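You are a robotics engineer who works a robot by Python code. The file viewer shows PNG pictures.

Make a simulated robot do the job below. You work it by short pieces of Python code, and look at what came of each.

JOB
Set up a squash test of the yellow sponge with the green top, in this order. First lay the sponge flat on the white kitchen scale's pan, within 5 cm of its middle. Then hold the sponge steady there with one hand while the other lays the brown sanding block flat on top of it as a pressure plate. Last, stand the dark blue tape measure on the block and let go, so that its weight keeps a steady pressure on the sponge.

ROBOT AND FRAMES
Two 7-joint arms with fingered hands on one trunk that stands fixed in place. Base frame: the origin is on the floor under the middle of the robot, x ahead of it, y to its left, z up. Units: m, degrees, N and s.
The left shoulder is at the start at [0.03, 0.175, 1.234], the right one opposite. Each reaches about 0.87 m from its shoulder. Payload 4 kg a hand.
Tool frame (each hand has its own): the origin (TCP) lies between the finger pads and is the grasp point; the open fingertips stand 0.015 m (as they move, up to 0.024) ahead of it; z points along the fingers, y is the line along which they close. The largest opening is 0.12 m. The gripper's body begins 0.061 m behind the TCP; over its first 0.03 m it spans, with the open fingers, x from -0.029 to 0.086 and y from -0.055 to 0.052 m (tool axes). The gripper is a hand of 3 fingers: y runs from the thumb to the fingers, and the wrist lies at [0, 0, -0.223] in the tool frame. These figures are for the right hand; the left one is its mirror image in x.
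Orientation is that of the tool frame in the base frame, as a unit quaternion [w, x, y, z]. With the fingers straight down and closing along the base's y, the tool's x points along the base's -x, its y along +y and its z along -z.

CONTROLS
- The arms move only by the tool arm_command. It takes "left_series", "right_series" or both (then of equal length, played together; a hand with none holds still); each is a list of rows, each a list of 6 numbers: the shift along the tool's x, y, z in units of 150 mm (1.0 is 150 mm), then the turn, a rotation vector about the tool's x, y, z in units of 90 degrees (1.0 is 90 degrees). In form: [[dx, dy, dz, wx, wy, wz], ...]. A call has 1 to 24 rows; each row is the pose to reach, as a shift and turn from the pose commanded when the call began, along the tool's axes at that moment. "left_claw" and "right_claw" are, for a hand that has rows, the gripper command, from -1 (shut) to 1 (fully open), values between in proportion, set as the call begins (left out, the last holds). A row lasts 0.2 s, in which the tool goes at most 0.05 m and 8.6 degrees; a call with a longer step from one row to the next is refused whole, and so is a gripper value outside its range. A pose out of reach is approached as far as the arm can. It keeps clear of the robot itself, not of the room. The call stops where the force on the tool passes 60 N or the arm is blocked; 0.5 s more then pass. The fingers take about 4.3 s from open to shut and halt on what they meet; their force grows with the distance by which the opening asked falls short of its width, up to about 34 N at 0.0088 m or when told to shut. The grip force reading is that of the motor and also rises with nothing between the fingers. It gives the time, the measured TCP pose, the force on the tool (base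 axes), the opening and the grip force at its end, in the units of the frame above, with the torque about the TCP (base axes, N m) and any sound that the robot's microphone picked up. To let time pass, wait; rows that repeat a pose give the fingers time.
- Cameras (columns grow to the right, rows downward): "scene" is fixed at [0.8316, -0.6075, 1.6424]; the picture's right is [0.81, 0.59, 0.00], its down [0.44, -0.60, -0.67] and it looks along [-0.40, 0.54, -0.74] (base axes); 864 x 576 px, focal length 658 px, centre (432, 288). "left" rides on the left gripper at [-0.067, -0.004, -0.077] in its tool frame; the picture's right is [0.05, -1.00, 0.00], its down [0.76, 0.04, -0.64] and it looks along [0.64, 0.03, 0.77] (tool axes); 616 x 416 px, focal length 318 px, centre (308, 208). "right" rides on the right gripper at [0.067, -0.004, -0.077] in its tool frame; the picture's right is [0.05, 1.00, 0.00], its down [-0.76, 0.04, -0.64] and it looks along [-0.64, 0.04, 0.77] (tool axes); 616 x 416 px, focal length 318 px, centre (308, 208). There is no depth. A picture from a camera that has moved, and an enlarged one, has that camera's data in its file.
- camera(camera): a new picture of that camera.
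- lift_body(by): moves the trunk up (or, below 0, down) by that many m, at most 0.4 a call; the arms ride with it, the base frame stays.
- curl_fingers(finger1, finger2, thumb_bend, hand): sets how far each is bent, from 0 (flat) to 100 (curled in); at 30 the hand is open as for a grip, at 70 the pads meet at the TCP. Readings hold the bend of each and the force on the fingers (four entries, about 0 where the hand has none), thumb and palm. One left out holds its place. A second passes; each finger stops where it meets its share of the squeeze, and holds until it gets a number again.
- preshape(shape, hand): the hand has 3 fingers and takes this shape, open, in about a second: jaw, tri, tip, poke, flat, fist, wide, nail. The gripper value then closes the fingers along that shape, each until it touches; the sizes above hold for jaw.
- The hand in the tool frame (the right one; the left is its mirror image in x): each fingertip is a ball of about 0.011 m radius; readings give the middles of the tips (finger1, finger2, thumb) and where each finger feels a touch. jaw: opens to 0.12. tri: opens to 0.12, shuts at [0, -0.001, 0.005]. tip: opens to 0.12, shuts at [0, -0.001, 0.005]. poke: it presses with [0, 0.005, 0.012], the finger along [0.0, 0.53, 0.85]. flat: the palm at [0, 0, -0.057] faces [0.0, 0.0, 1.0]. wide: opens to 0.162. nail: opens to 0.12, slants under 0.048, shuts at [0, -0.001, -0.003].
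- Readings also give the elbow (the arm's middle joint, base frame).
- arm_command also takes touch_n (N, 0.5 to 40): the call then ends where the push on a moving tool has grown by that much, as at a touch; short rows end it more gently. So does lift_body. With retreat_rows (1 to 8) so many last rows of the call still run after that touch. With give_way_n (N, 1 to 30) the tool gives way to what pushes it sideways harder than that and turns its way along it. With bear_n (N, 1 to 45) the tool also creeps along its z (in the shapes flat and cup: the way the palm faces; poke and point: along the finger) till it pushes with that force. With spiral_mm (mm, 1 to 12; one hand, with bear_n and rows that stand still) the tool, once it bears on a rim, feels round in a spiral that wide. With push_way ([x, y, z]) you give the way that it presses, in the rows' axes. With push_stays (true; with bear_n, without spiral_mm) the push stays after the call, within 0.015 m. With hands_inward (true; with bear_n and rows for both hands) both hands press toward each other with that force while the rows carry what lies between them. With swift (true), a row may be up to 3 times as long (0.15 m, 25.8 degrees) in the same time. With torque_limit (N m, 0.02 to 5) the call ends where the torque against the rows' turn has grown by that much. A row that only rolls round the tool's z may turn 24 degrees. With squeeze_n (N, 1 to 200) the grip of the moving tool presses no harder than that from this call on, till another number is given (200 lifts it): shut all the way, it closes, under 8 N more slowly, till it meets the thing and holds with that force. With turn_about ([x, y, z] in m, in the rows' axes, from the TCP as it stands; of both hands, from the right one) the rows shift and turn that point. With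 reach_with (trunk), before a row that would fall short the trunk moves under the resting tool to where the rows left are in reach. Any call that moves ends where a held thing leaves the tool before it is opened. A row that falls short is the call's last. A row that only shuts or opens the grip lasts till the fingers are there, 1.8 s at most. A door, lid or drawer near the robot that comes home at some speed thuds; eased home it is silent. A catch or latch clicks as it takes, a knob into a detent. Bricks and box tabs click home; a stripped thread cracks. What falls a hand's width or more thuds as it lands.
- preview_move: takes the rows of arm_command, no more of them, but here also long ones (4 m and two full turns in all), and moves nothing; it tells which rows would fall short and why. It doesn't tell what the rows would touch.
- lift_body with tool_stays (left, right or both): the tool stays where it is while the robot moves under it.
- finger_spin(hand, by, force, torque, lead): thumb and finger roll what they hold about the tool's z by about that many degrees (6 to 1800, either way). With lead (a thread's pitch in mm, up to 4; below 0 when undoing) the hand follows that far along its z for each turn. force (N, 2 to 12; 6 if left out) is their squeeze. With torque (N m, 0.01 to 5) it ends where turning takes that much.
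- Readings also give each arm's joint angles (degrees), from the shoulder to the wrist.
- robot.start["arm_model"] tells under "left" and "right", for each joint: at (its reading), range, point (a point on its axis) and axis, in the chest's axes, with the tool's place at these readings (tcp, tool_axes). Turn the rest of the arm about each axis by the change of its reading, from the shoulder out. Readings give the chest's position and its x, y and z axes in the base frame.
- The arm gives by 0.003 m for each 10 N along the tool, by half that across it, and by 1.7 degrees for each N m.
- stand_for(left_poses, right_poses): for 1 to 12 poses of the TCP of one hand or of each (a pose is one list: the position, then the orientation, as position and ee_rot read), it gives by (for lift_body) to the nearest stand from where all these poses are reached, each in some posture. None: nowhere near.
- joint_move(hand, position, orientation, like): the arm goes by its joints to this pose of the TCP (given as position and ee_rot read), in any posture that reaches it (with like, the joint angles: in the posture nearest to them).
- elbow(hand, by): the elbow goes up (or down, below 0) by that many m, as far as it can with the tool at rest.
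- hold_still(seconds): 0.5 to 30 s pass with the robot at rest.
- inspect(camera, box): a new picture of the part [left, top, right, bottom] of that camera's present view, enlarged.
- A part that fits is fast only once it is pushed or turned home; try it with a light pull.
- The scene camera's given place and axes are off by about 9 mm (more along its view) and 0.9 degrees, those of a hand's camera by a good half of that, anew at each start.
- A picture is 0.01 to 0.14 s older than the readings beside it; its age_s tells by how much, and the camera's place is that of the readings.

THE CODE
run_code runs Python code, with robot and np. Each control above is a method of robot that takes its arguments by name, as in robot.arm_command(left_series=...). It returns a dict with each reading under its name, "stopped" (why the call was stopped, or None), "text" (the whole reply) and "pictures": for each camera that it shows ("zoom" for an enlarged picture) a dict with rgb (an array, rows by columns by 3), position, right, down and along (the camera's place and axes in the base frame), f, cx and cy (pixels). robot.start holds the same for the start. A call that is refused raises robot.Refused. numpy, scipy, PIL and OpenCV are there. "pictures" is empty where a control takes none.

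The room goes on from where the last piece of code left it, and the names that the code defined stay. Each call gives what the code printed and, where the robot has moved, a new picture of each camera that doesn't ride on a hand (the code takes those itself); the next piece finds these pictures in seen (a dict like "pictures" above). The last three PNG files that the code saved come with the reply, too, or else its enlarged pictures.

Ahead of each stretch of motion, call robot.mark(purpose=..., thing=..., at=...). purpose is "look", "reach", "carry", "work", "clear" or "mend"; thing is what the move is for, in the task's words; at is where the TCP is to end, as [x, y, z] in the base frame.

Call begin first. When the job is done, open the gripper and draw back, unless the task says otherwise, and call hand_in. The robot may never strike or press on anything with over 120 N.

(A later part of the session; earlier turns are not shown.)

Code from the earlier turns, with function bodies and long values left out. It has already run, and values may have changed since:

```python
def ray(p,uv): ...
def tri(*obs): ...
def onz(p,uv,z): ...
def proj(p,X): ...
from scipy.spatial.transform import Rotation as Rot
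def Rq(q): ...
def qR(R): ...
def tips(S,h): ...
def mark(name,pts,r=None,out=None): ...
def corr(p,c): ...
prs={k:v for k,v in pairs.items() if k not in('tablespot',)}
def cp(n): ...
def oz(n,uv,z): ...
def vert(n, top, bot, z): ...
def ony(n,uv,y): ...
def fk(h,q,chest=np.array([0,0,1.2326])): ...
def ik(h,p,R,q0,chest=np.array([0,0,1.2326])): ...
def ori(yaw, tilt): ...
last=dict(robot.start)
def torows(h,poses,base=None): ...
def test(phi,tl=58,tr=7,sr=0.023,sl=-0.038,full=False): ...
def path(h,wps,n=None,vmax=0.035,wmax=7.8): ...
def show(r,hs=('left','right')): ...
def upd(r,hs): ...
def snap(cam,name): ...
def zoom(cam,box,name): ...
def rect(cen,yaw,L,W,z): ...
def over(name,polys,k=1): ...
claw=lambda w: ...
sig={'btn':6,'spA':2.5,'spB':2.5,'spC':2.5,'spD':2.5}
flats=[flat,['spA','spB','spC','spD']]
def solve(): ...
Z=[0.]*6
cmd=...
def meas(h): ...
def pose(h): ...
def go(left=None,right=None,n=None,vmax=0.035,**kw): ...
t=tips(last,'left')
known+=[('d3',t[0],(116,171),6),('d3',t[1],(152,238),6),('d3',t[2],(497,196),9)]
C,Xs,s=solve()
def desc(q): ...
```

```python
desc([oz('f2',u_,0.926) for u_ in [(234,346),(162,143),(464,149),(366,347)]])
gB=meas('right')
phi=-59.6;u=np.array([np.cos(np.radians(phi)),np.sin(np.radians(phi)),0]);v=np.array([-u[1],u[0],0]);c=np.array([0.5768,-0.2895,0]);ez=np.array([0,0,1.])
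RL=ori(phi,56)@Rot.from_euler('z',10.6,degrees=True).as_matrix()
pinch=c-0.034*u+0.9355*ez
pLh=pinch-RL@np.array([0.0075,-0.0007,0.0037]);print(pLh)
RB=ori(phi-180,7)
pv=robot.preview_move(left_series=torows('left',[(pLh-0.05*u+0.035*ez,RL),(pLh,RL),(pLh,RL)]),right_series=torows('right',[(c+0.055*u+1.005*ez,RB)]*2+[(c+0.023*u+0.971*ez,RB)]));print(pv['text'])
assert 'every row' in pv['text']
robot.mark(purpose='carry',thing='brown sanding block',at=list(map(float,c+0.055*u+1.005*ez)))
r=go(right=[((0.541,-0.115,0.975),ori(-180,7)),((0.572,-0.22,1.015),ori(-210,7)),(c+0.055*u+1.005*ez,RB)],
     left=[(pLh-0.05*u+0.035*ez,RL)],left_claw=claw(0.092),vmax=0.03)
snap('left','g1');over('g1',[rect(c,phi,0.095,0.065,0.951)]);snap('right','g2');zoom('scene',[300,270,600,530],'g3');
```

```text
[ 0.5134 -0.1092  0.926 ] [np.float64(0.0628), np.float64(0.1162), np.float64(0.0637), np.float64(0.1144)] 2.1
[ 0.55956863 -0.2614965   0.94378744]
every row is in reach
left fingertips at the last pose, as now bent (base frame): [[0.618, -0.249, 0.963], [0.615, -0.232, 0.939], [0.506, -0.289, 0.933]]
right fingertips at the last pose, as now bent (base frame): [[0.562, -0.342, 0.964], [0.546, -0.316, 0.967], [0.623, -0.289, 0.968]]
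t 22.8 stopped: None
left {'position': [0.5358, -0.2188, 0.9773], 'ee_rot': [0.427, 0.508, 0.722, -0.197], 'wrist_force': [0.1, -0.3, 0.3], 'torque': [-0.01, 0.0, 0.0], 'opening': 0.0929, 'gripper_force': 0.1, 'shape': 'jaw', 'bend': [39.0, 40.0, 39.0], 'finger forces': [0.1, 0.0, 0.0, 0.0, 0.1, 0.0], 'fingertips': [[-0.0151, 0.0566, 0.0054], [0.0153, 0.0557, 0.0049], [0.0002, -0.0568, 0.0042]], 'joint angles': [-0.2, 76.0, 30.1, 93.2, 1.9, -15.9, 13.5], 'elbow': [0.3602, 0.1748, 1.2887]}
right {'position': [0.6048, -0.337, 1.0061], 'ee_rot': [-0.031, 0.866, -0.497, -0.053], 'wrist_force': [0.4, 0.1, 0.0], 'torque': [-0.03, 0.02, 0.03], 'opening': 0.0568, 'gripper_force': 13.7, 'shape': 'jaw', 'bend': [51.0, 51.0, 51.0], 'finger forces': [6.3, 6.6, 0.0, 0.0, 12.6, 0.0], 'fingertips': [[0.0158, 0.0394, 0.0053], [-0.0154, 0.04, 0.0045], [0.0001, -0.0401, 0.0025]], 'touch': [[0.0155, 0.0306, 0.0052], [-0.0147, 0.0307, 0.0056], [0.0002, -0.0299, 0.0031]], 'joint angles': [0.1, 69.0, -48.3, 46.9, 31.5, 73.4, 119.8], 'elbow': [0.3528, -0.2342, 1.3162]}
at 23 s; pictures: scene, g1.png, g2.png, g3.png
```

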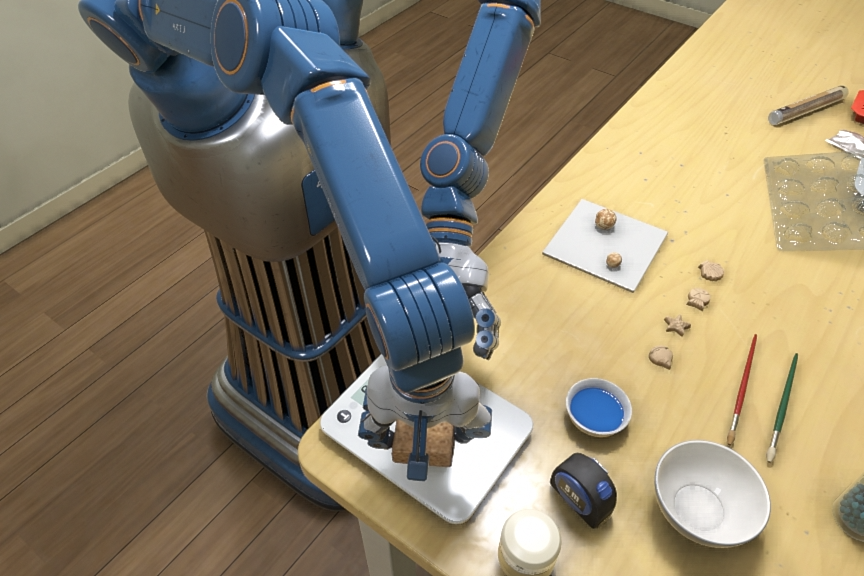

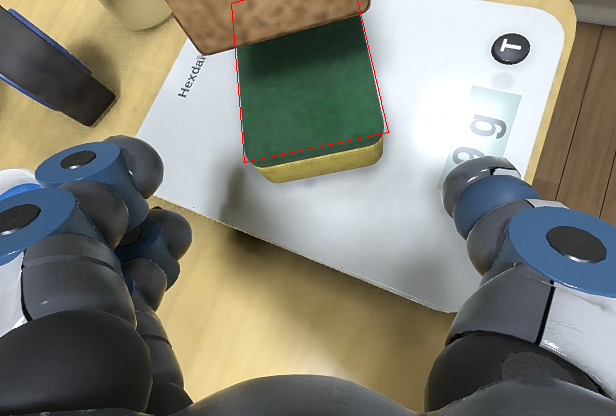

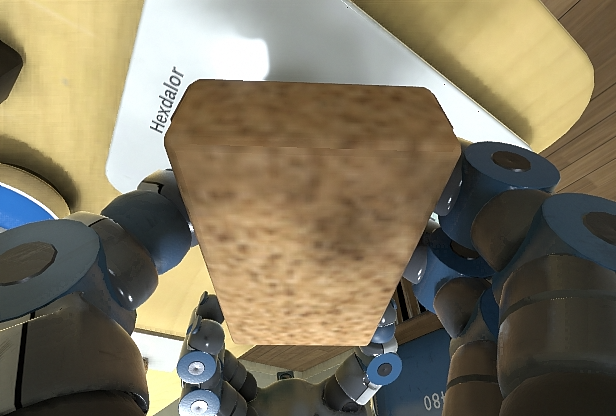

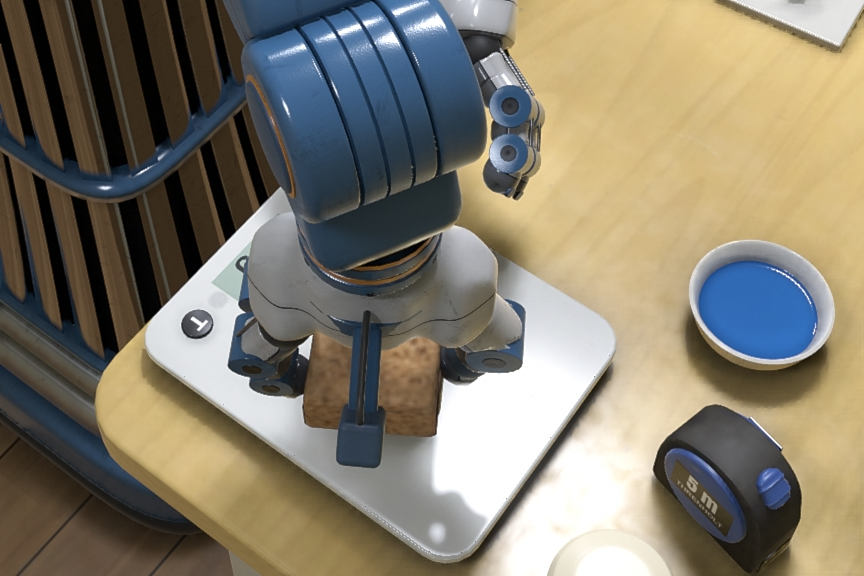

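```python
robot.mark(purpose='reach',thing='yellow sponge with the green top',at=list(map(float,pLh)))
r=go(left=[(pLh+0.002*ez,RL)],vmax=0.02,squeeze_n=6)
assert not r['stopped'] and np.linalg.norm(r['left_wrist_force'])<3
print(tips(last,'left'),(tips(last,'left')-c)@np.array([u,v]).T)
snap('left','g1');over('g1',[rect(c,phi,0.095,0.065,0.951)])
```

```text
t 24.2 stopped: None
left {'position': [0.5607, -0.262, 0.9461], 'ee_rot': [0.427, 0.506, 0.723, -0.197], 'wrist_force': [-1.1, -0.4, 0.7], 'torque': [0.02, 0.02, 0.01], 'opening': 0.0929, 'gripper_force': 0.1, 'shape': 'jaw', 'bend': [39.0, 40.0, 39.0], 'finger forces': [0.0, 0.0, 0.0, 0.0, 0.0, 0.0], 'fingertips': [[-0.0151, 0.0566, 0.0054], [0.0153, 0.0557, 0.0049], [0.0002, -0.0568, 0.0042]], 'joint angles': [-5.7, 84.9, 29.1, 78.2, 2.3, -11.4, 13.4], 'elbow': [0.3609, 0.1286, 1.2493]}
[[ 0.61575801 -0.25116053  0.96375933]
 [ 0.61099412 -0.23404105  0.93907231]
 [ 0.51131139 -0.28820129  0.93522907]] [[-0.01335425  0.05300288]
 [-0.03053072  0.057557  ]
 [-0.0342596  -0.05582763]]
at 24 s; pictures: scene, g1.png
```

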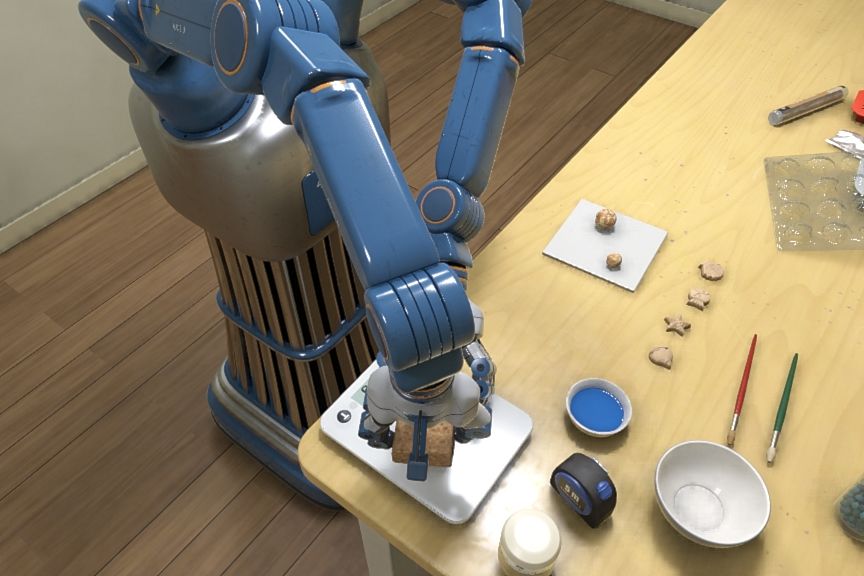

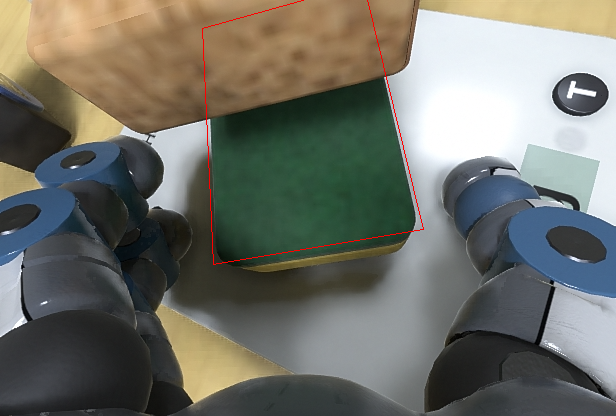

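```python
robot.mark(purpose='work',thing='yellow sponge with the green top',at=list(map(float,pLh)))
r=upd(robot.curl_fingers(finger2=53,thumb_bend=53,hand='left'),['left'])
print(tips(last,'left'),(tips(last,'left')-c)@np.array([u,v]).T)
snap('left','g4');over('g4',[rect(c,phi,0.095,0.065,0.951)],2);zoom('right',[140,270,440,416],'g5');
```

```text
t 25.5 stopped: None
left {'position': [0.5608, -0.2618, 0.9462], 'ee_rot': [0.427, 0.507, 0.722, -0.197], 'wrist_force': [-0.1, -0.3, 0.8], 'mean force': [-0.16, -0.14, -0.01], 'torque': [0.0, 0.02, 0.01], 'opening': 0.0831, 'gripper_force': 0.1, 'shape': 'fingers', 'bend': [39.0, 48.0, 52.0], 'finger forces': [0.0, 0.0, 0.0, 0.0, 0.0, 0.0], 'fingertips': [[-0.0151, 0.0566, 0.0054], [0.0155, 0.0433, 0.006], [0.0003, -0.0403, 0.0045]], 'joint angles': [-5.6, 84.9, 29.1, 78.2, 2.3, -11.4, 13.4], 'elbow': [0.3609, 0.1286, 1.2493]}
[[ 0.61586239 -0.25110405  0.96393302]
 [ 0.60043585 -0.23969721  0.93662889]
 [ 0.52633735 -0.28130219  0.93745814]] [[-0.01335014  0.05312149]
 [-0.03099505  0.04558814]
 [-0.03260653 -0.03937636]]
at 26 s; pictures: scene, g4.png, g5.png
```

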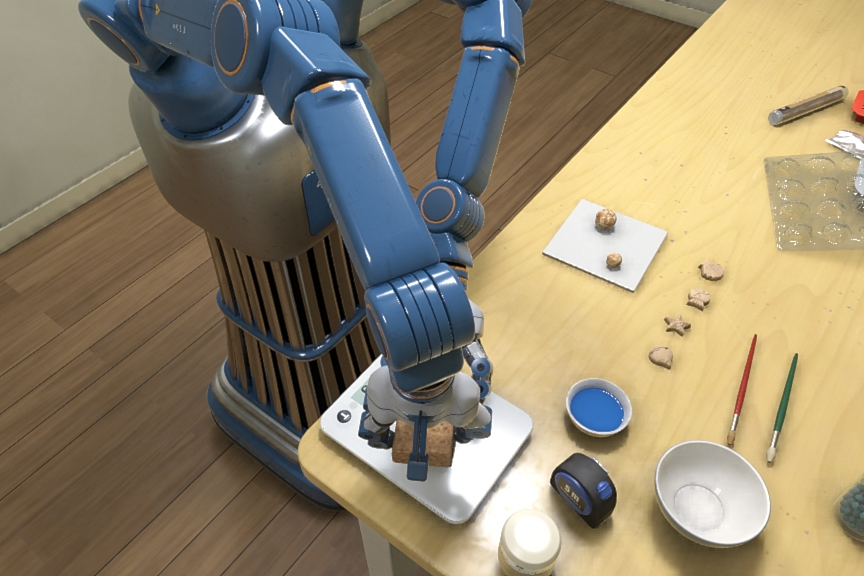

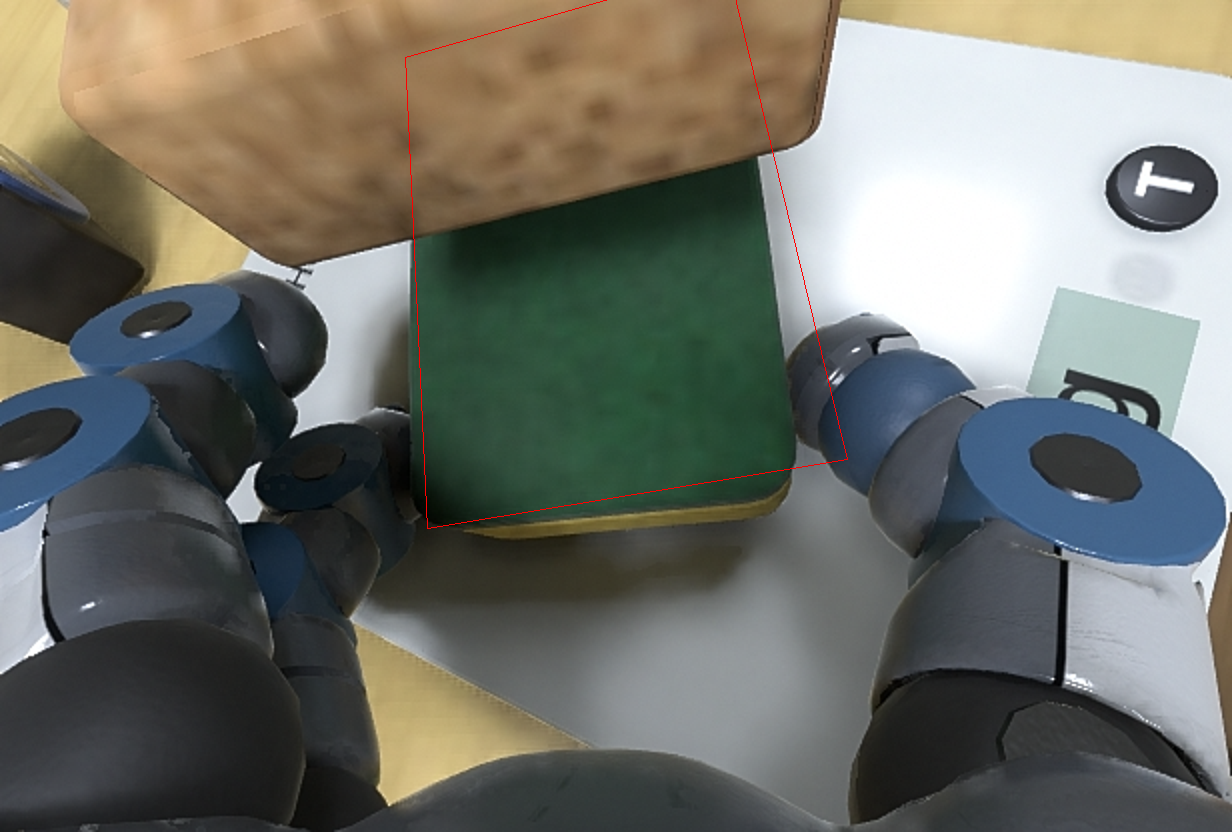

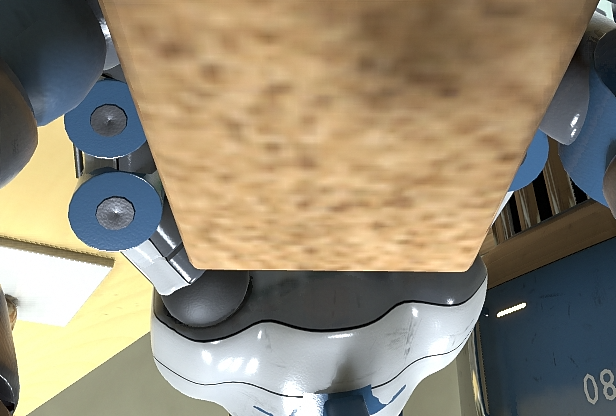

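```python
print([l for l in r['text'].split('\n') if not l.startswith(('left_','right_'))])
rr=robot.camera(camera='left');print(rr['text'])
```

```text
['clock: 25.5', 'trunk travel left (down, up): [-0.295, 0.245]', 'chest position: [0.0001, -0.0004, 1.2331]', 'chest axes: [[1.0, 0.0, -0.0006], [0.0, 1.0, 0.0001], [0.0006, -0.0001, 1.0]]']
taken
at 26 s; pictures: none, as the robot has not moved
```

```python
r=upd(robot.curl_fingers(finger2=56,thumb_bend=54,hand='left'),['left'])
print(tips(last,'left'),(tips(last,'left')-c)@np.array([u,v]).T)
snap('left','g4');over('g4',[rect(c,phi,0.095,0.065,0.951)],2);
```

```text
t 26.6 stopped: None
left {'position': [0.5608, -0.2618, 0.9462], 'ee_rot': [0.427, 0.507, 0.722, -0.197], 'wrist_force': [-0.2, -0.2, 0.5], 'mean force': [0.16, -0.12, -0.07], 'torque': [0.02, -0.01, 0.0], 'opening': 0.0799, 'gripper_force': 0.2, 'shape': 'fingers', 'bend': [39.0, 51.0, 54.0], 'finger forces': [0.0, 0.0, 0.0, 0.0, 0.1, 0.0], 'fingertips': [[-0.0151, 0.0566, 0.0054], [0.0156, 0.0383, 0.0049], [-0.0002, -0.0372, 0.0042]], 'joint angles': [-5.6, 84.9, 29.1, 78.2, 2.3, -11.4, 13.4], 'elbow': [0.3609, 0.1286, 1.2493]}
[[ 0.61586239 -0.25110405  0.96393302]
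 [ 0.5954609  -0.24089104  0.9364175 ]
 [ 0.52906517 -0.28010422  0.9384944 ]] [[-0.01335014  0.05312149]
 [-0.03248285  0.04069306]
 [-0.03225943 -0.03641736]]
at 27 s; pictures: scene, g4.png
```

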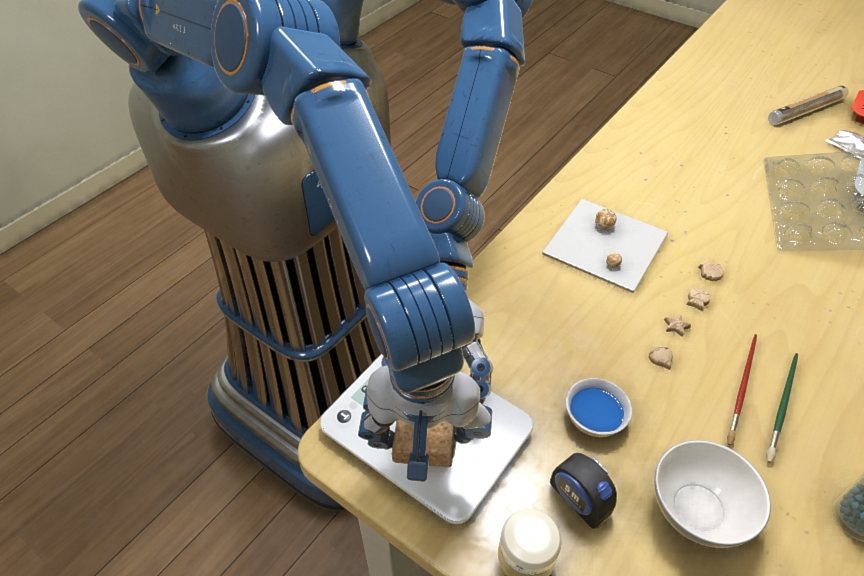

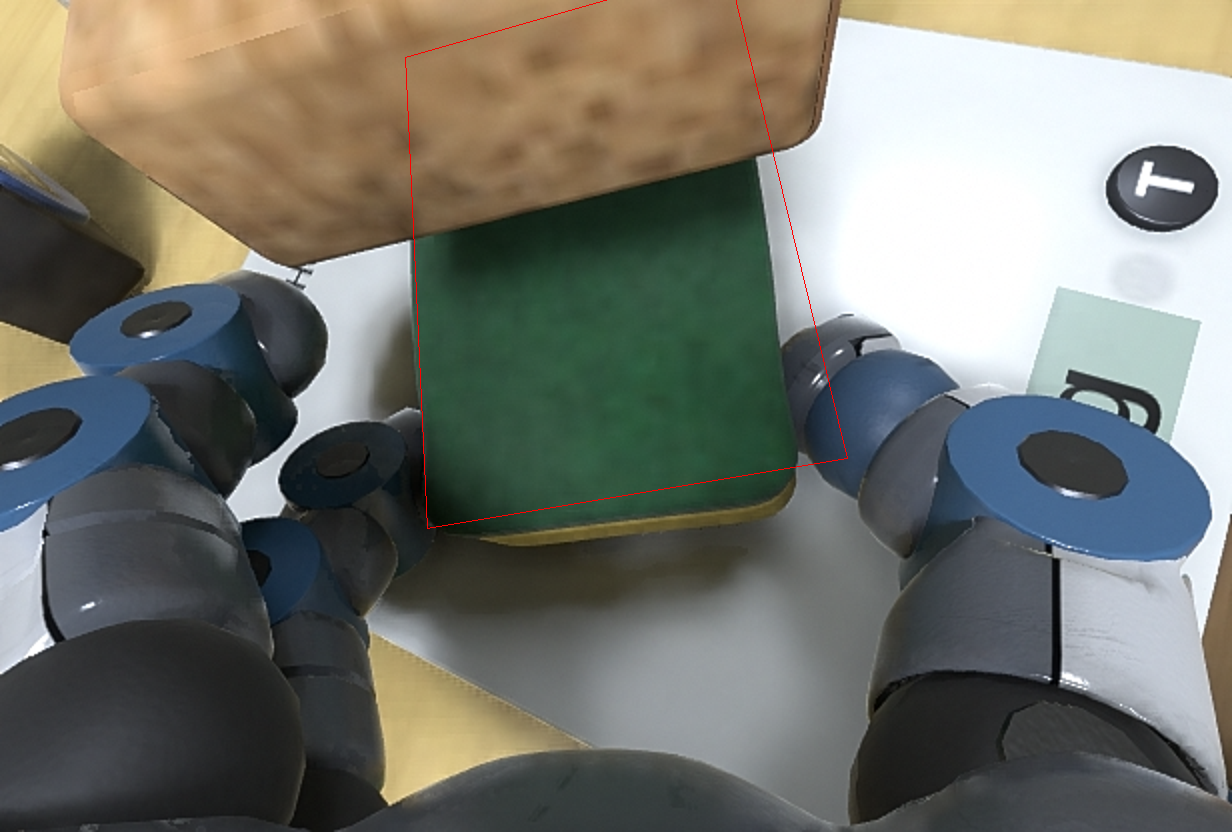

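```python
def sv(X): return ((np.array(X)-c)@np.array([u,v,ez]).T).round(4)
print('tcp',sv(last['right_position']))
print('block near bottom',[sv(oz('g4',np.array(q)/2,0.9855)) for q in[(300,264),(790,146),(283,268),(818,138)]])
print('block near bottom g1',)
print('block far bottom scene',[sv(oz('g3',q,0.9855)) for q in[(304,427),(438,437)]])
print('block far bottom right',[sv(oz('g2',q,0.9855)) for q in[(192,79),(431,87)]])
print('sponge',[sv(oz('g4',np.array(q)/2,0.951)) for q in[(412,240),(755,160),(426,500),(797,460),(500,525),(750,495)]])
```

```text
tcp [5.5000e-02 2.0000e-04 1.0059e+00]
block near bottom [array([-0.0194,  0.0299,  0.9855]), array([-0.0194, -0.0279,  0.9855]), array([-0.0194,  0.0322,  0.9855]), array([-0.0192, -0.0309,  0.9855])]
block near bottom g1
block far bottom scene [array([ 0.0889, -0.0311,  0.9855]), array([0.0869, 0.0337, 0.9855])]
block far bottom right [array([0.0883, 0.0329, 0.9855]), array([ 0.0896, -0.0299,  0.9855])]
sponge [array([0.0053, 0.0329, 0.951 ]), array([ 0.0049, -0.0293,  0.951 ]), array([-0.0429,  0.0326,  0.951 ]), array([-0.0464, -0.0255,  0.951 ]), array([-0.0489,  0.0204,  0.951 ]), array([-0.0504, -0.018 ,  0.951 ])]
at 27 s; pictures: none, as the robot has not moved
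```

```python
pB=c+0.0215*u+0.0005*v
robot.mark(purpose='carry',thing='brown sanding block',at=list(map(float,pB+0.97*ez)))
r=go(right=[(pB+0.004*u+0.992*ez,RB),(pB+0.978*ez,RB)],vmax=0.018)
assert not r['stopped'] and np.linalg.norm(r['right_wrist_force'])<3
r=go(right=[(pB+0.9695*ez,RB)],n=4,touch_n=2.5)
show(r,['left'])
snap('left','i1');snap('right','i2');zoom('scene',[300,300,540,530],'i3');
```

```text
t 28.3 stopped: None
right {'position': [0.5893, -0.3068, 0.9779], 'ee_rot': [-0.032, 0.866, -0.496, -0.053], 'wrist_force': [0.4, 0.1, -0.2], 'torque': [-0.02, -0.02, 0.04], 'opening': 0.0568, 'gripper_force': 14.2, 'shape': 'jaw', 'bend': [51.0, 51.0, 51.0], 'finger forces': [6.3, 6.5, 0.0, 0.0, 12.9, 0.1], 'fingertips': [[0.0158, 0.0394, 0.0053], [-0.0154, 0.04, 0.0045], [0.0001, -0.0401, 0.0025]], 'touch': [[0.015, 0.0305, 0.005], [-0.015, 0.0306, 0.005], [0.0003, -0.0313, 0.0024]], 'joint angles': [-5.4, 68.7, -49.2, 58.6, 33.9, 65.6, 117.8], 'elbow': [0.3502, -0.2035, 1.3262]}
t 30.5 stopped: stopped in row 4 (right hand): the force on the tool changed by as much as was asked; the commanded pose now lies on the row's line, as far along as the tool got
right {'position': [0.5878, -0.307, 0.97], 'ee_rot': [-0.031, 0.866, -0.496, -0.053], 'wrist_force': [1.6, 0.6, 0.7], 'torque': [-0.01, -0.01, 0.03], 'opening': 0.0574, 'gripper_force': 14.0, 'shape': 'jaw', 'bend': [52.0, 52.0, 51.0], 'finger forces': [7.2, 7.4, 0.0, 0.0, 14.7, 0.1], 'fingertips': [[0.0145, 0.038, 0.0033], [-0.0154, 0.0391, 0.0038], [0.0004, -0.0405, 0.0033]], 'touch': [[0.0156, 0.03, 0.004], [-0.0143, 0.0311, 0.0029], [0.0, -0.0326, 0.0031]], 'joint angles': [-4.9, 69.3, -48.8, 58.3, 34.1, 65.1, 117.7], 'elbow': [0.3517, -0.2083, 1.3238]}
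t 30.5 stopped: stopped in row 4 (right hand): the force on the tool changed by as much as was asked; the commanded pose now lies on the row's line, as far along as the tool got
left {'position': [0.5607, -0.2617, 0.9463], 'ee_rot': [0.427, 0.507, 0.722, -0.196], 'wrist_force': [-0.9, 0.1, -0.8], 'torque': [0.04, -0.02, 0.0], 'opening': 0.0805, 'gripper_force': 0.1, 'shape': 'fingers', 'bend': [39.0, 52.0, 53.0], 'finger forces': [0.0, 0.1, 0.0, 0.0, 0.1, 0.0], 'fingertips': [[-0.0151, 0.0566, 0.0054], [0.0163, 0.0369, 0.0043], [0.0001, -0.0372, 0.0037]], 'joint angles': [-5.7, 84.8, 29.1, 78.3, 2.3, -11.4, 13.4], 'elbow': [0.3609, 0.1286, 1.2493]}
at 30 s; pictures: scene, i1.png, i2.png, i3.png
```

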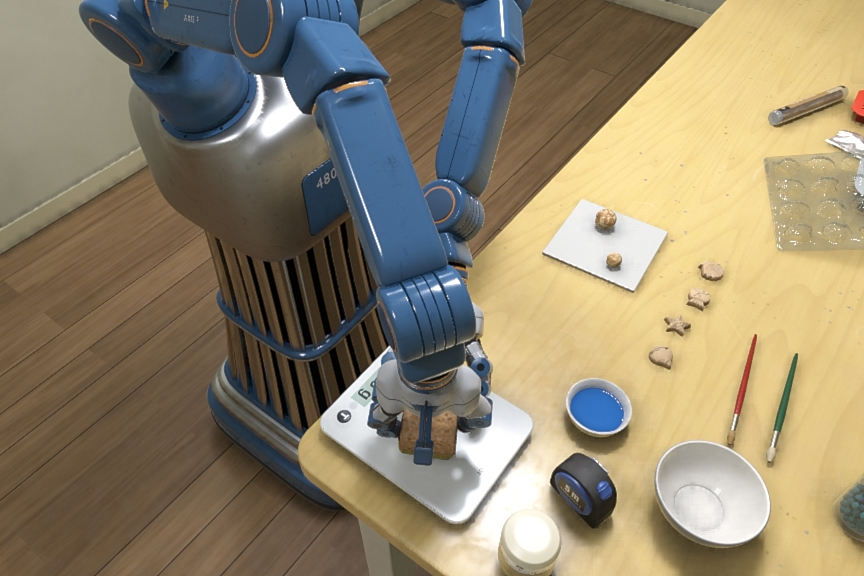

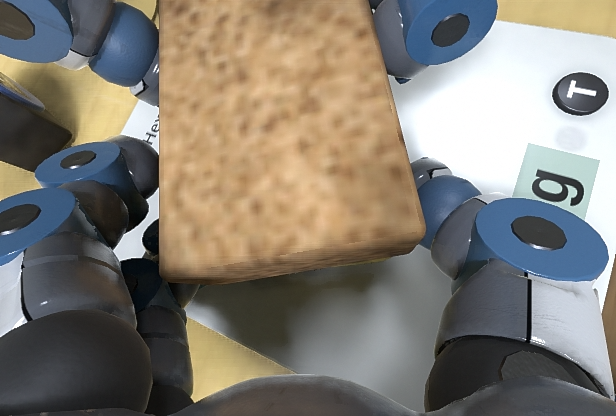

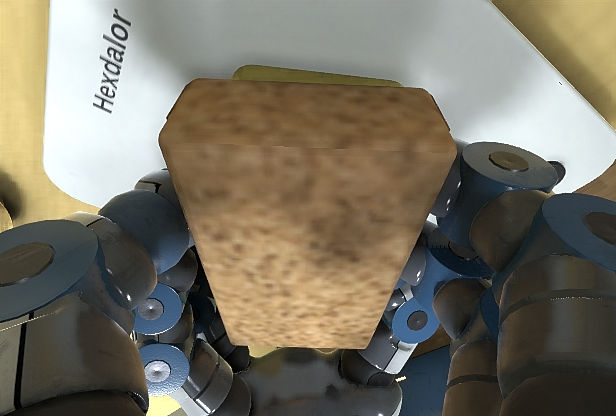

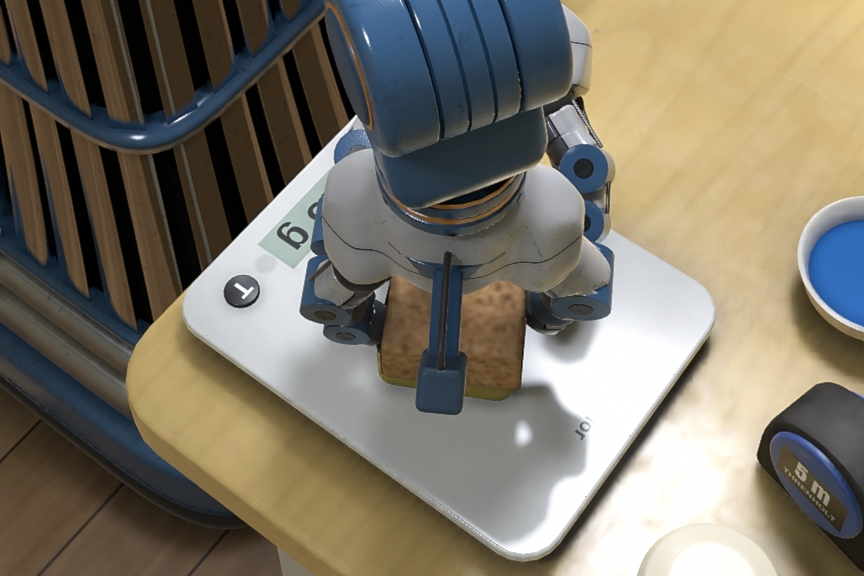

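```python
robot.mark(purpose='clear',thing='brown sanding block',at=list(map(float,pB+0.01*u+1.025*ez)))
r=upd(robot.arm_command(right_series=[Z],right_claw=claw(0.083)),['right'])
assert r['right_opening']>0.075
r=go(right=[(pB+0.01*u+1.025*ez,RB)],vmax=0.025)
show(r,['left'])
snap('left','i1');snap('right','i2');zoom('scene',[300,300,540,530],'i3');
```

```text
t 31.8 stopped: None
right {'position': [0.5879, -0.307, 0.97], 'ee_rot': [-0.031, 0.866, -0.496, -0.053], 'wrist_force': [-0.4, 0.1, -0.4], 'mean force': [0.22, 0.1, 0.54], 'torque': [0.03, 0.01, 0.03], 'opening': 0.0821, 'gripper_force': 0.0, 'shape': 'jaw', 'bend': [43.0, 43.0, 42.0], 'finger forces': [0.1, 0.1, 0.1, 0.1, 0.0, 0.0], 'fingertips': [[0.0148, 0.0515, 0.0047], [-0.0147, 0.0514, 0.0043], [-0.0003, -0.0537, 0.0038]], 'joint angles': [-4.9, 69.3, -48.8, 58.4, 34.1, 65.0, 117.7], 'elbow': [0.3531, -0.2044, 1.3233]}
t 33.1 stopped: None
right {'position': [0.5932, -0.3158, 1.0258], 'ee_rot': [-0.032, 0.865, -0.497, -0.053], 'wrist_force': [-0.4, 0.3, -0.3], 'torque': [-0.02, 0.02, -0.04], 'opening': 0.0823, 'gripper_force': 0.0, 'shape': 'jaw', 'bend': [42.0, 43.0, 42.0], 'finger forces': [0.1, 0.0, 0.0, 0.0, 0.1, 0.0], 'fingertips': [[0.0148, 0.0515, 0.0047], [-0.015, 0.0527, 0.0055], [-0.0003, -0.0537, 0.0038]], 'joint angles': [-5.7, 65.1, -50.3, 55.8, 31.9, 71.3, 119.0], 'elbow': [0.3446, -0.2124, 1.3476]}
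t 33.1 stopped: None
left {'position': [0.5608, -0.2618, 0.9462], 'ee_rot': [0.427, 0.507, 0.722, -0.197], 'wrist_force': [-0.2, 0.7, -0.5], 'torque': [0.01, 0.01, -0.01], 'opening': 0.0805, 'gripper_force': 0.1, 'shape': 'fingers', 'bend': [39.0, 53.0, 53.0], 'finger forces': [0.0, 0.0, 0.0, 0.0, 0.0, 0.0], 'fingertips': [[-0.0151, 0.0566, 0.0054], [0.0161, 0.0345, 0.0046], [0.0001, -0.0372, 0.0037]], 'joint angles': [-5.7, 84.8, 29.1, 78.3, 2.3, -11.4, 13.4], 'elbow': [0.3609, 0.1286, 1.2493]}
at 33 s; pictures: scene, i1.png, i2.png, i3.png
```

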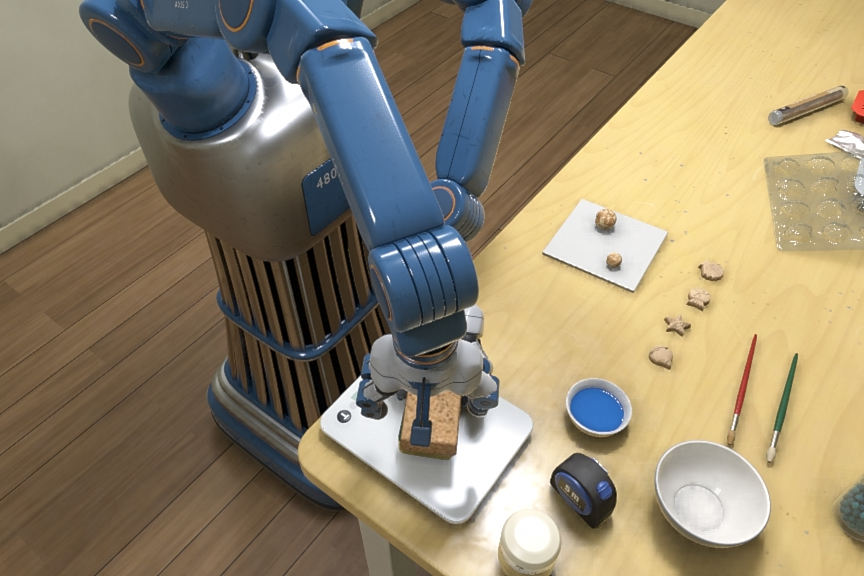

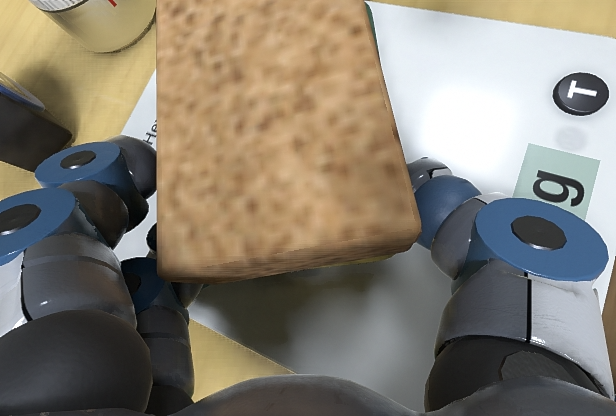

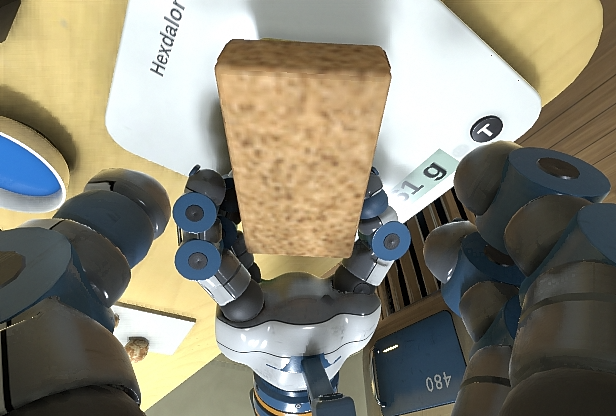

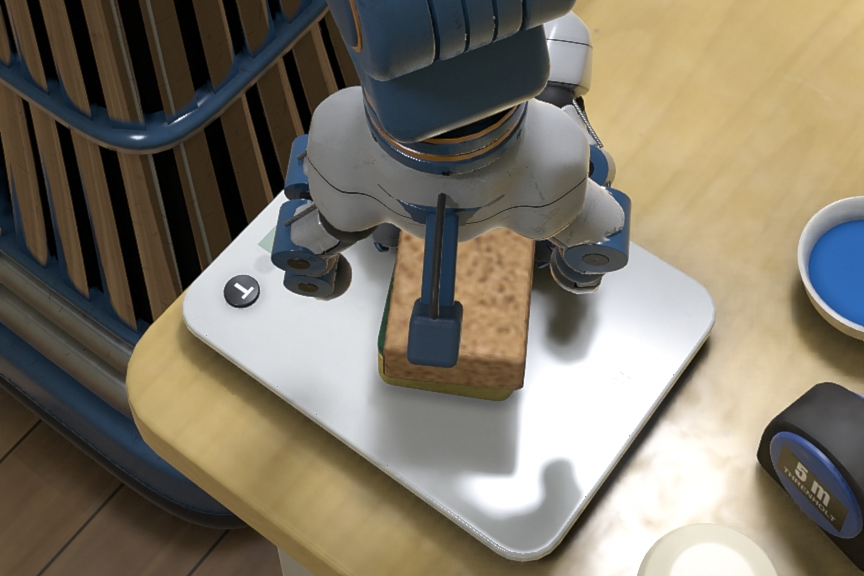

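```python
robot.mark(purpose='clear',thing='yellow sponge with the green top',at=[0.42,0.14,1.08])
r=upd(robot.curl_fingers(finger2=37,thumb_bend=38,hand='left'),['left'])
assert max(r['left_bend'])<44
r=go(left=[(pLh-0.06*u+0.035*ez,RL),((0.42,0.14,1.08),RL)],vmax=0.036)
zoom('scene',[480,420,660,570],'j1');snap('right','j2');zoom('scene',[300,300,540,530],'j3');
```

```text
t 34.4 stopped: None
left {'position': [0.5608, -0.2618, 0.9462], 'ee_rot': [0.427, 0.507, 0.722, -0.197], 'wrist_force': [0.7, -0.4, -0.5], 'mean force': [0.13, 0.12, 0.0], 'torque': [-0.01, -0.01, -0.03], 'opening': 0.0989, 'gripper_force': 0.1, 'shape': 'fingers', 'bend': [39.0, 44.0, 39.0], 'finger forces': [0.0, 0.0, 0.1, 0.0, 0.0, 0.0], 'fingertips': [[-0.0151, 0.0566, 0.0054], [0.0167, 0.0491, 0.0063], [-0.0003, -0.0575, 0.0037]], 'joint angles': [-5.7, 84.8, 29.1, 78.3, 2.3, -11.4, 13.4], 'elbow': [0.3609, 0.1286, 1.2493]}
Traceback (most recent call last):
  File "code30", line 3, in <module>
    assert max(r['left_bend'])<44
           ^^^^^^^^^^^^^^^^^^^^^^
AssertionError
at 34 s; pictures: scene
```

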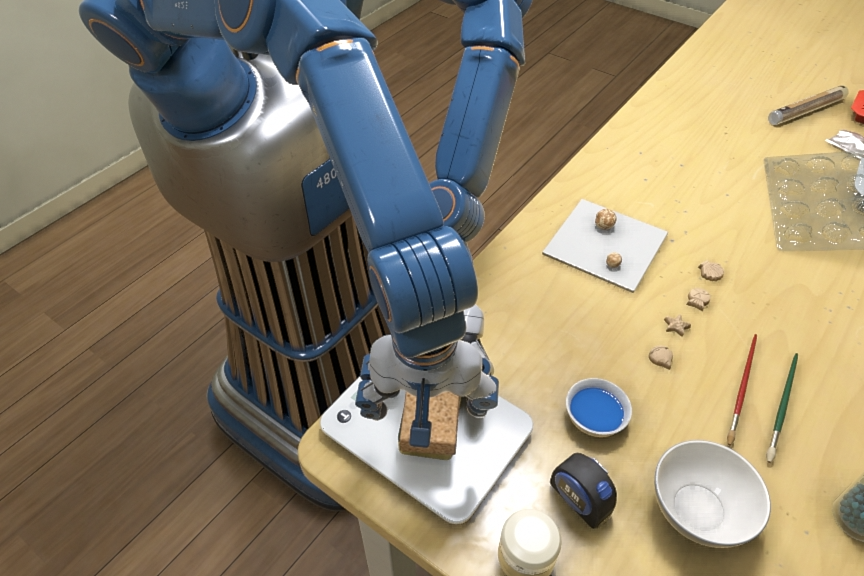

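```python
print([sv(t) for t in tips(last,'left')])
snap('left','j0');zoom('right',[150,130,450,330],'j2');
```

```text
[array([-0.0134,  0.0531,  0.9639]), array([-0.0308,  0.0515,  0.9363]), array([-0.0347, -0.0564,  0.9358])]
at 34 s; pictures: j0.png, j2.png
```

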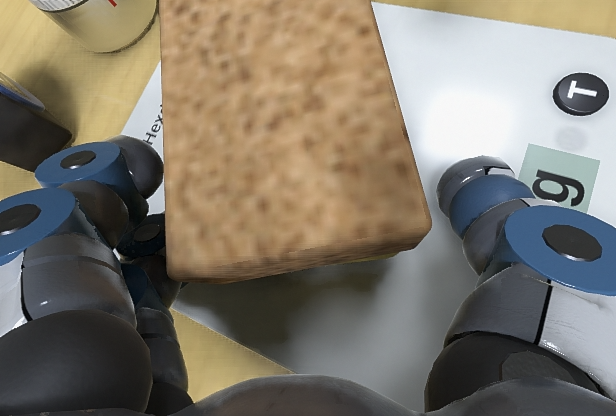

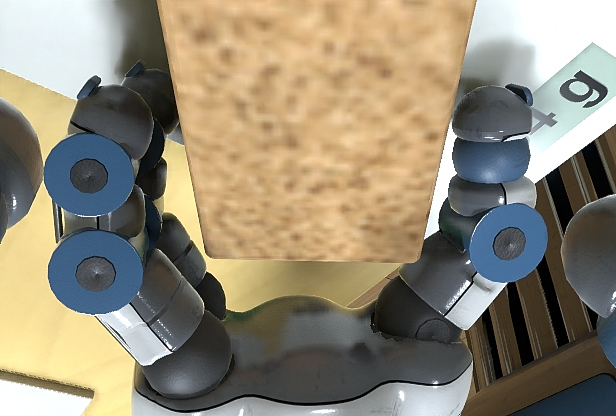

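```python
zoom('scene',[480,420,660,570],'j1')
print('base scene',[oz('j1',q,0.9005) for q in [(354,243),(522,418),(592,368)]])
print('base right',[oz('r2',q,0.9005) for q in [(271,108),(339,119)]])
print('base left',[oz('g1',q,0.9005) for q in [(117,95),(92,128)]])
print(Xs['btn'])
def box(cen,yaw,L,W,z0,z1):
    a=rect(cen,yaw,L,W,z0);b=rect(cen,yaw,L,W,z1);return [a,b]+[[a[i],b[i]] for i in range(4)]
def circ(cen,yaw,off,rad):
    a=np.array([np.cos(np.radians(yaw)),np.sin(np.radians(yaw)),0]);b=np.array([-a[1],a[0],0])
    return [np.array(cen)+off*b+rad*(np.cos(t)*a+np.sin(t)*ez) for t in np.linspace(0,2*np.pi,30)]
tc=(0.77,-0.2555,0.935);ty=-16
pl=box(tc,ty,0.071,0.034,0.9005,0.969)+[circ(tc,ty,-0.018,0.028)]
over('j1',pl);over('r2',pl);over('g1',pl,2)
```

```text
base scene [array([ 0.7305, -0.2606,  0.9005]), array([ 0.7973, -0.2783,  0.9005]), array([ 0.8069, -0.2524,  0.9005])]
base right [array([ 0.7342, -0.2624,  0.9005]), array([ 0.7402, -0.2346,  0.9005])]
base left [array([ 0.7149, -0.2949,  0.9005]), array([ 0.7193, -0.2701,  0.9005])]
[ 0.78873606 -0.26300601  0.96605183]
at 34 s; pictures: j1.png, r2.png, g1.png
```

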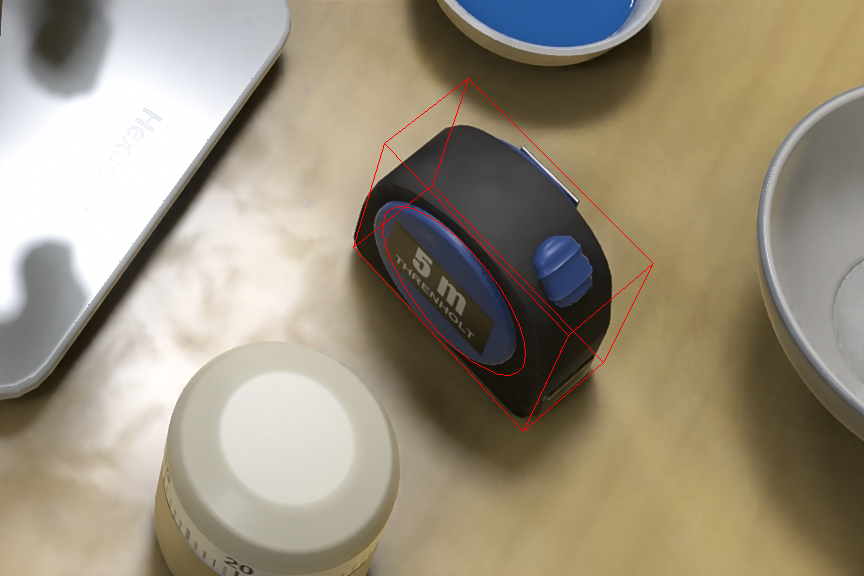

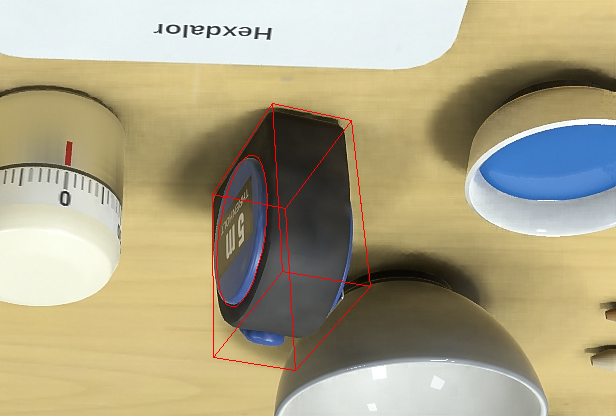

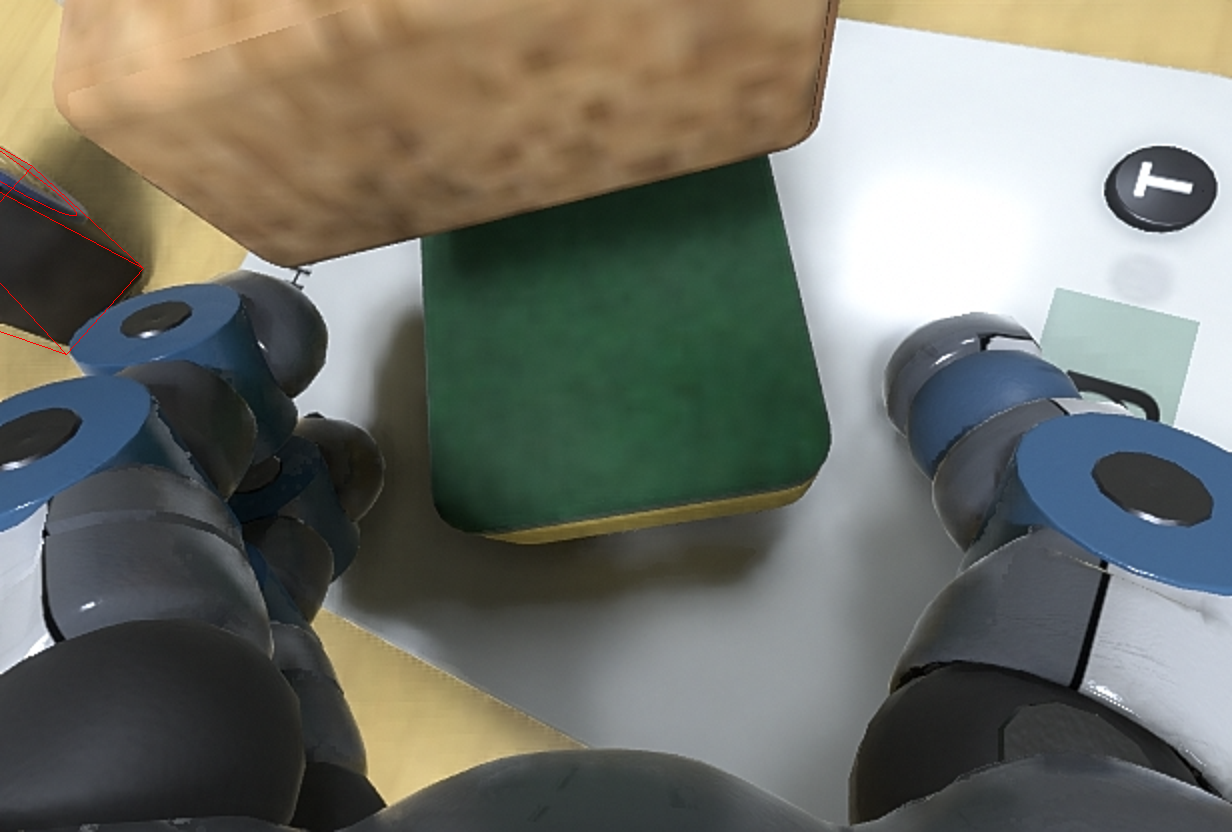

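```python
tt,e=tri((cp('z2'),(287,437)),(cp('r2'),(46,270)));print(tt,e)
d=(tt-cp('z2')['position'])@cp('z2')['along'];print('rad',68*d/2526,118*(d+0.01)/2526)
def ontoolx(n,uv,g,x):
    o,d=ray(cp(n),uv);o=g[1].T@(o-g[0]);d=g[1].T@d;return (o+d*(x-o[0])/d[0]).round(4)
for q in[(510,161),(556,180),(465,155),(612,228),(543,208)]: print(q,ontoolx('f2',q,gB,0.028))
RT=ori(-195,-38);pT=np.array([0.7655,-0.2552,0.944])
def hc(cen,rad,z): return [np.array([cen[0]+rad*np.cos(t),cen[1]+rad*np.sin(t),z]) for t in np.linspace(0,2*np.pi,40)]
over('j1',[hc(tt,0.031,tt[2]-0.01),hc(tt,0.031,0.9)]);over('r2',[hc(tt,0.031,tt[2]-0.01),hc(tt,0.031,0.9)]);over('i1',[hc(tt,0.031,0.9)])
```

```text
[ 0.7517 -0.3469  0.9602] [0.001, 0.001]
rad 0.018248175775664795 0.032133093807349765
(510, 161) [ 0.028   0.0447 -0.0054]
(556, 180) [ 0.028   0.0512 -0.0125]
(465, 155) [ 0.028   0.0349 -0.0035]
(612, 228) [ 0.028   0.0525 -0.0273]
(543, 208) [ 0.028   0.0427 -0.0223]
at 34 s; pictures: j1.png, r2.png, i1.png
```

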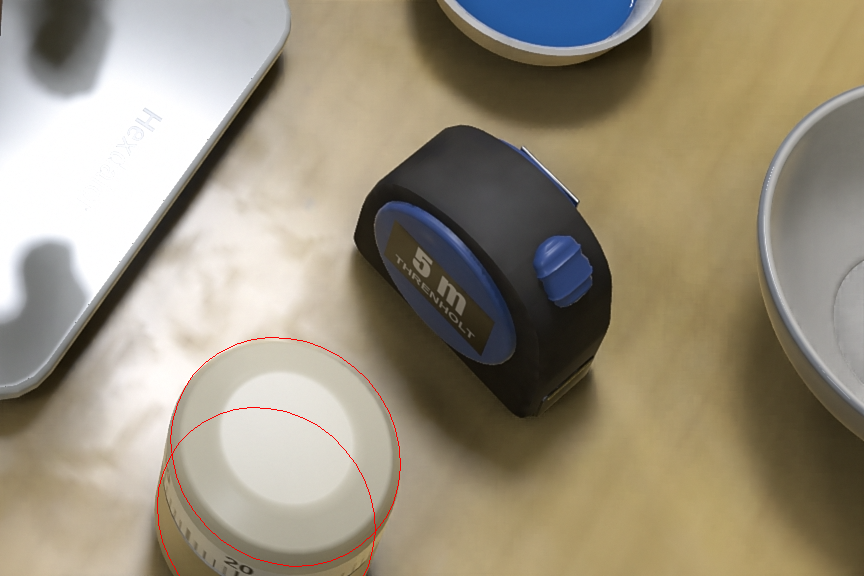

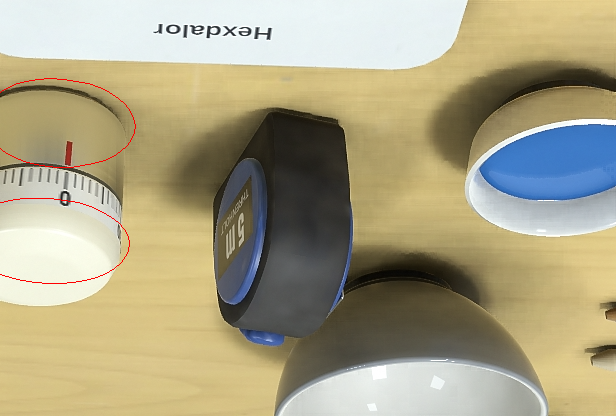

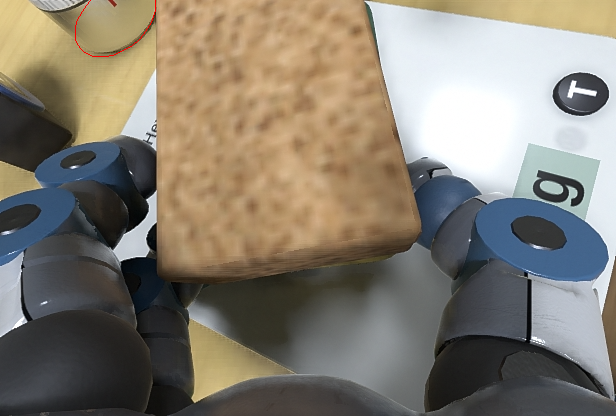

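```python
pT=np.array([0.7655,-0.2540,0.945]);zT=RT[:,2]
pv=robot.preview_move(left_series=torows('left',[(pLh-0.06*u+0.035*ez,RL)]+[((0.42,0.14,1.08),RL)]*4),right_series=torows('right',[cmd['right']]*2+[(pT-0.06*zT,RT),(pT,RT),(pT+[-0.01,0,0.06],RT)]));print(pv['text'])
assert 'every row' in pv['text']
robot.mark(purpose='clear',thing='yellow sponge with the green top',at=[0.42,0.14,1.08])
r=go(left=[(pLh-0.06*u+0.03*ez+0.001*v,RL),((0.42,0.14,1.08),RL)],vmax=0.036)
robot.mark(purpose='reach',thing='dark blue tape measure',at=list(map(float,pT)))
r=go(right=[((0.675,-0.275,1.03),ori(-213,-20)),(pT-0.06*zT,RT)],right_claw=claw(0.057))
snap('right','k1');over('k1',box((0.7685,-0.256),-15,0.07,0.034,0.9005,0.969),2);zoom('scene',[300,300,540,530],'k2');
```

```text
every row is in reach
left fingertips at the last pose, as now bent (base frame): [[0.475, 0.151, 1.097], [0.465, 0.165, 1.07], [0.371, 0.114, 1.069]]
right fingertips at the last pose, as now bent (base frame): [[0.757, -0.309, 1.011], [0.734, -0.303, 0.993], [0.772, -0.203, 1.004]]
t 37.6 stopped: None
left {'position': [0.4208, 0.1422, 1.0804], 'ee_rot': [0.427, 0.507, 0.722, -0.197], 'wrist_force': [0.3, 0.4, 0.8], 'torque': [0.0, -0.03, -0.03], 'opening': 0.1022, 'gripper_force': 0.1, 'shape': 'fingers', 'bend': [39.0, 37.0, 38.0], 'finger forces': [0.0, 0.0, 0.0, 0.0, 0.0, 0.0], 'fingertips': [[-0.0151, 0.0566, 0.0054], [0.0163, 0.0582, 0.0052], [0.0, -0.0605, 0.0041]], 'joint angles': [76.8, 47.2, 65.5, 132.3, -19.5, 11.5, 8.1], 'elbow': [0.1214, 0.4718, 1.3527]}
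t 40.0 stopped: None
right {'position': [0.7293, -0.2444, 0.9936], 'ee_rot': [0.043, 0.938, -0.124, 0.322], 'wrist_force': [0.0, 0.5, -0.2], 'torque': [0.0, -0.01, 0.01], 'opening': 0.0563, 'gripper_force': 0.1, 'shape': 'jaw', 'bend': [51.0, 51.0, 51.0], 'finger forces': [0.1, 0.0, 0.1, 0.0, 0.1, 0.0], 'fingertips': [[0.0151, 0.0388, 0.0049], [-0.0145, 0.0388, 0.0056], [0.0001, -0.0402, 0.0025]], 'joint angles': [-15.0, 69.2, -40.0, 68.0, 24.3, 12.0, 87.3], 'elbow': [0.3476, -0.1476, 1.3404]}
at 40 s; pictures: scene, k1.png, k2.png
```

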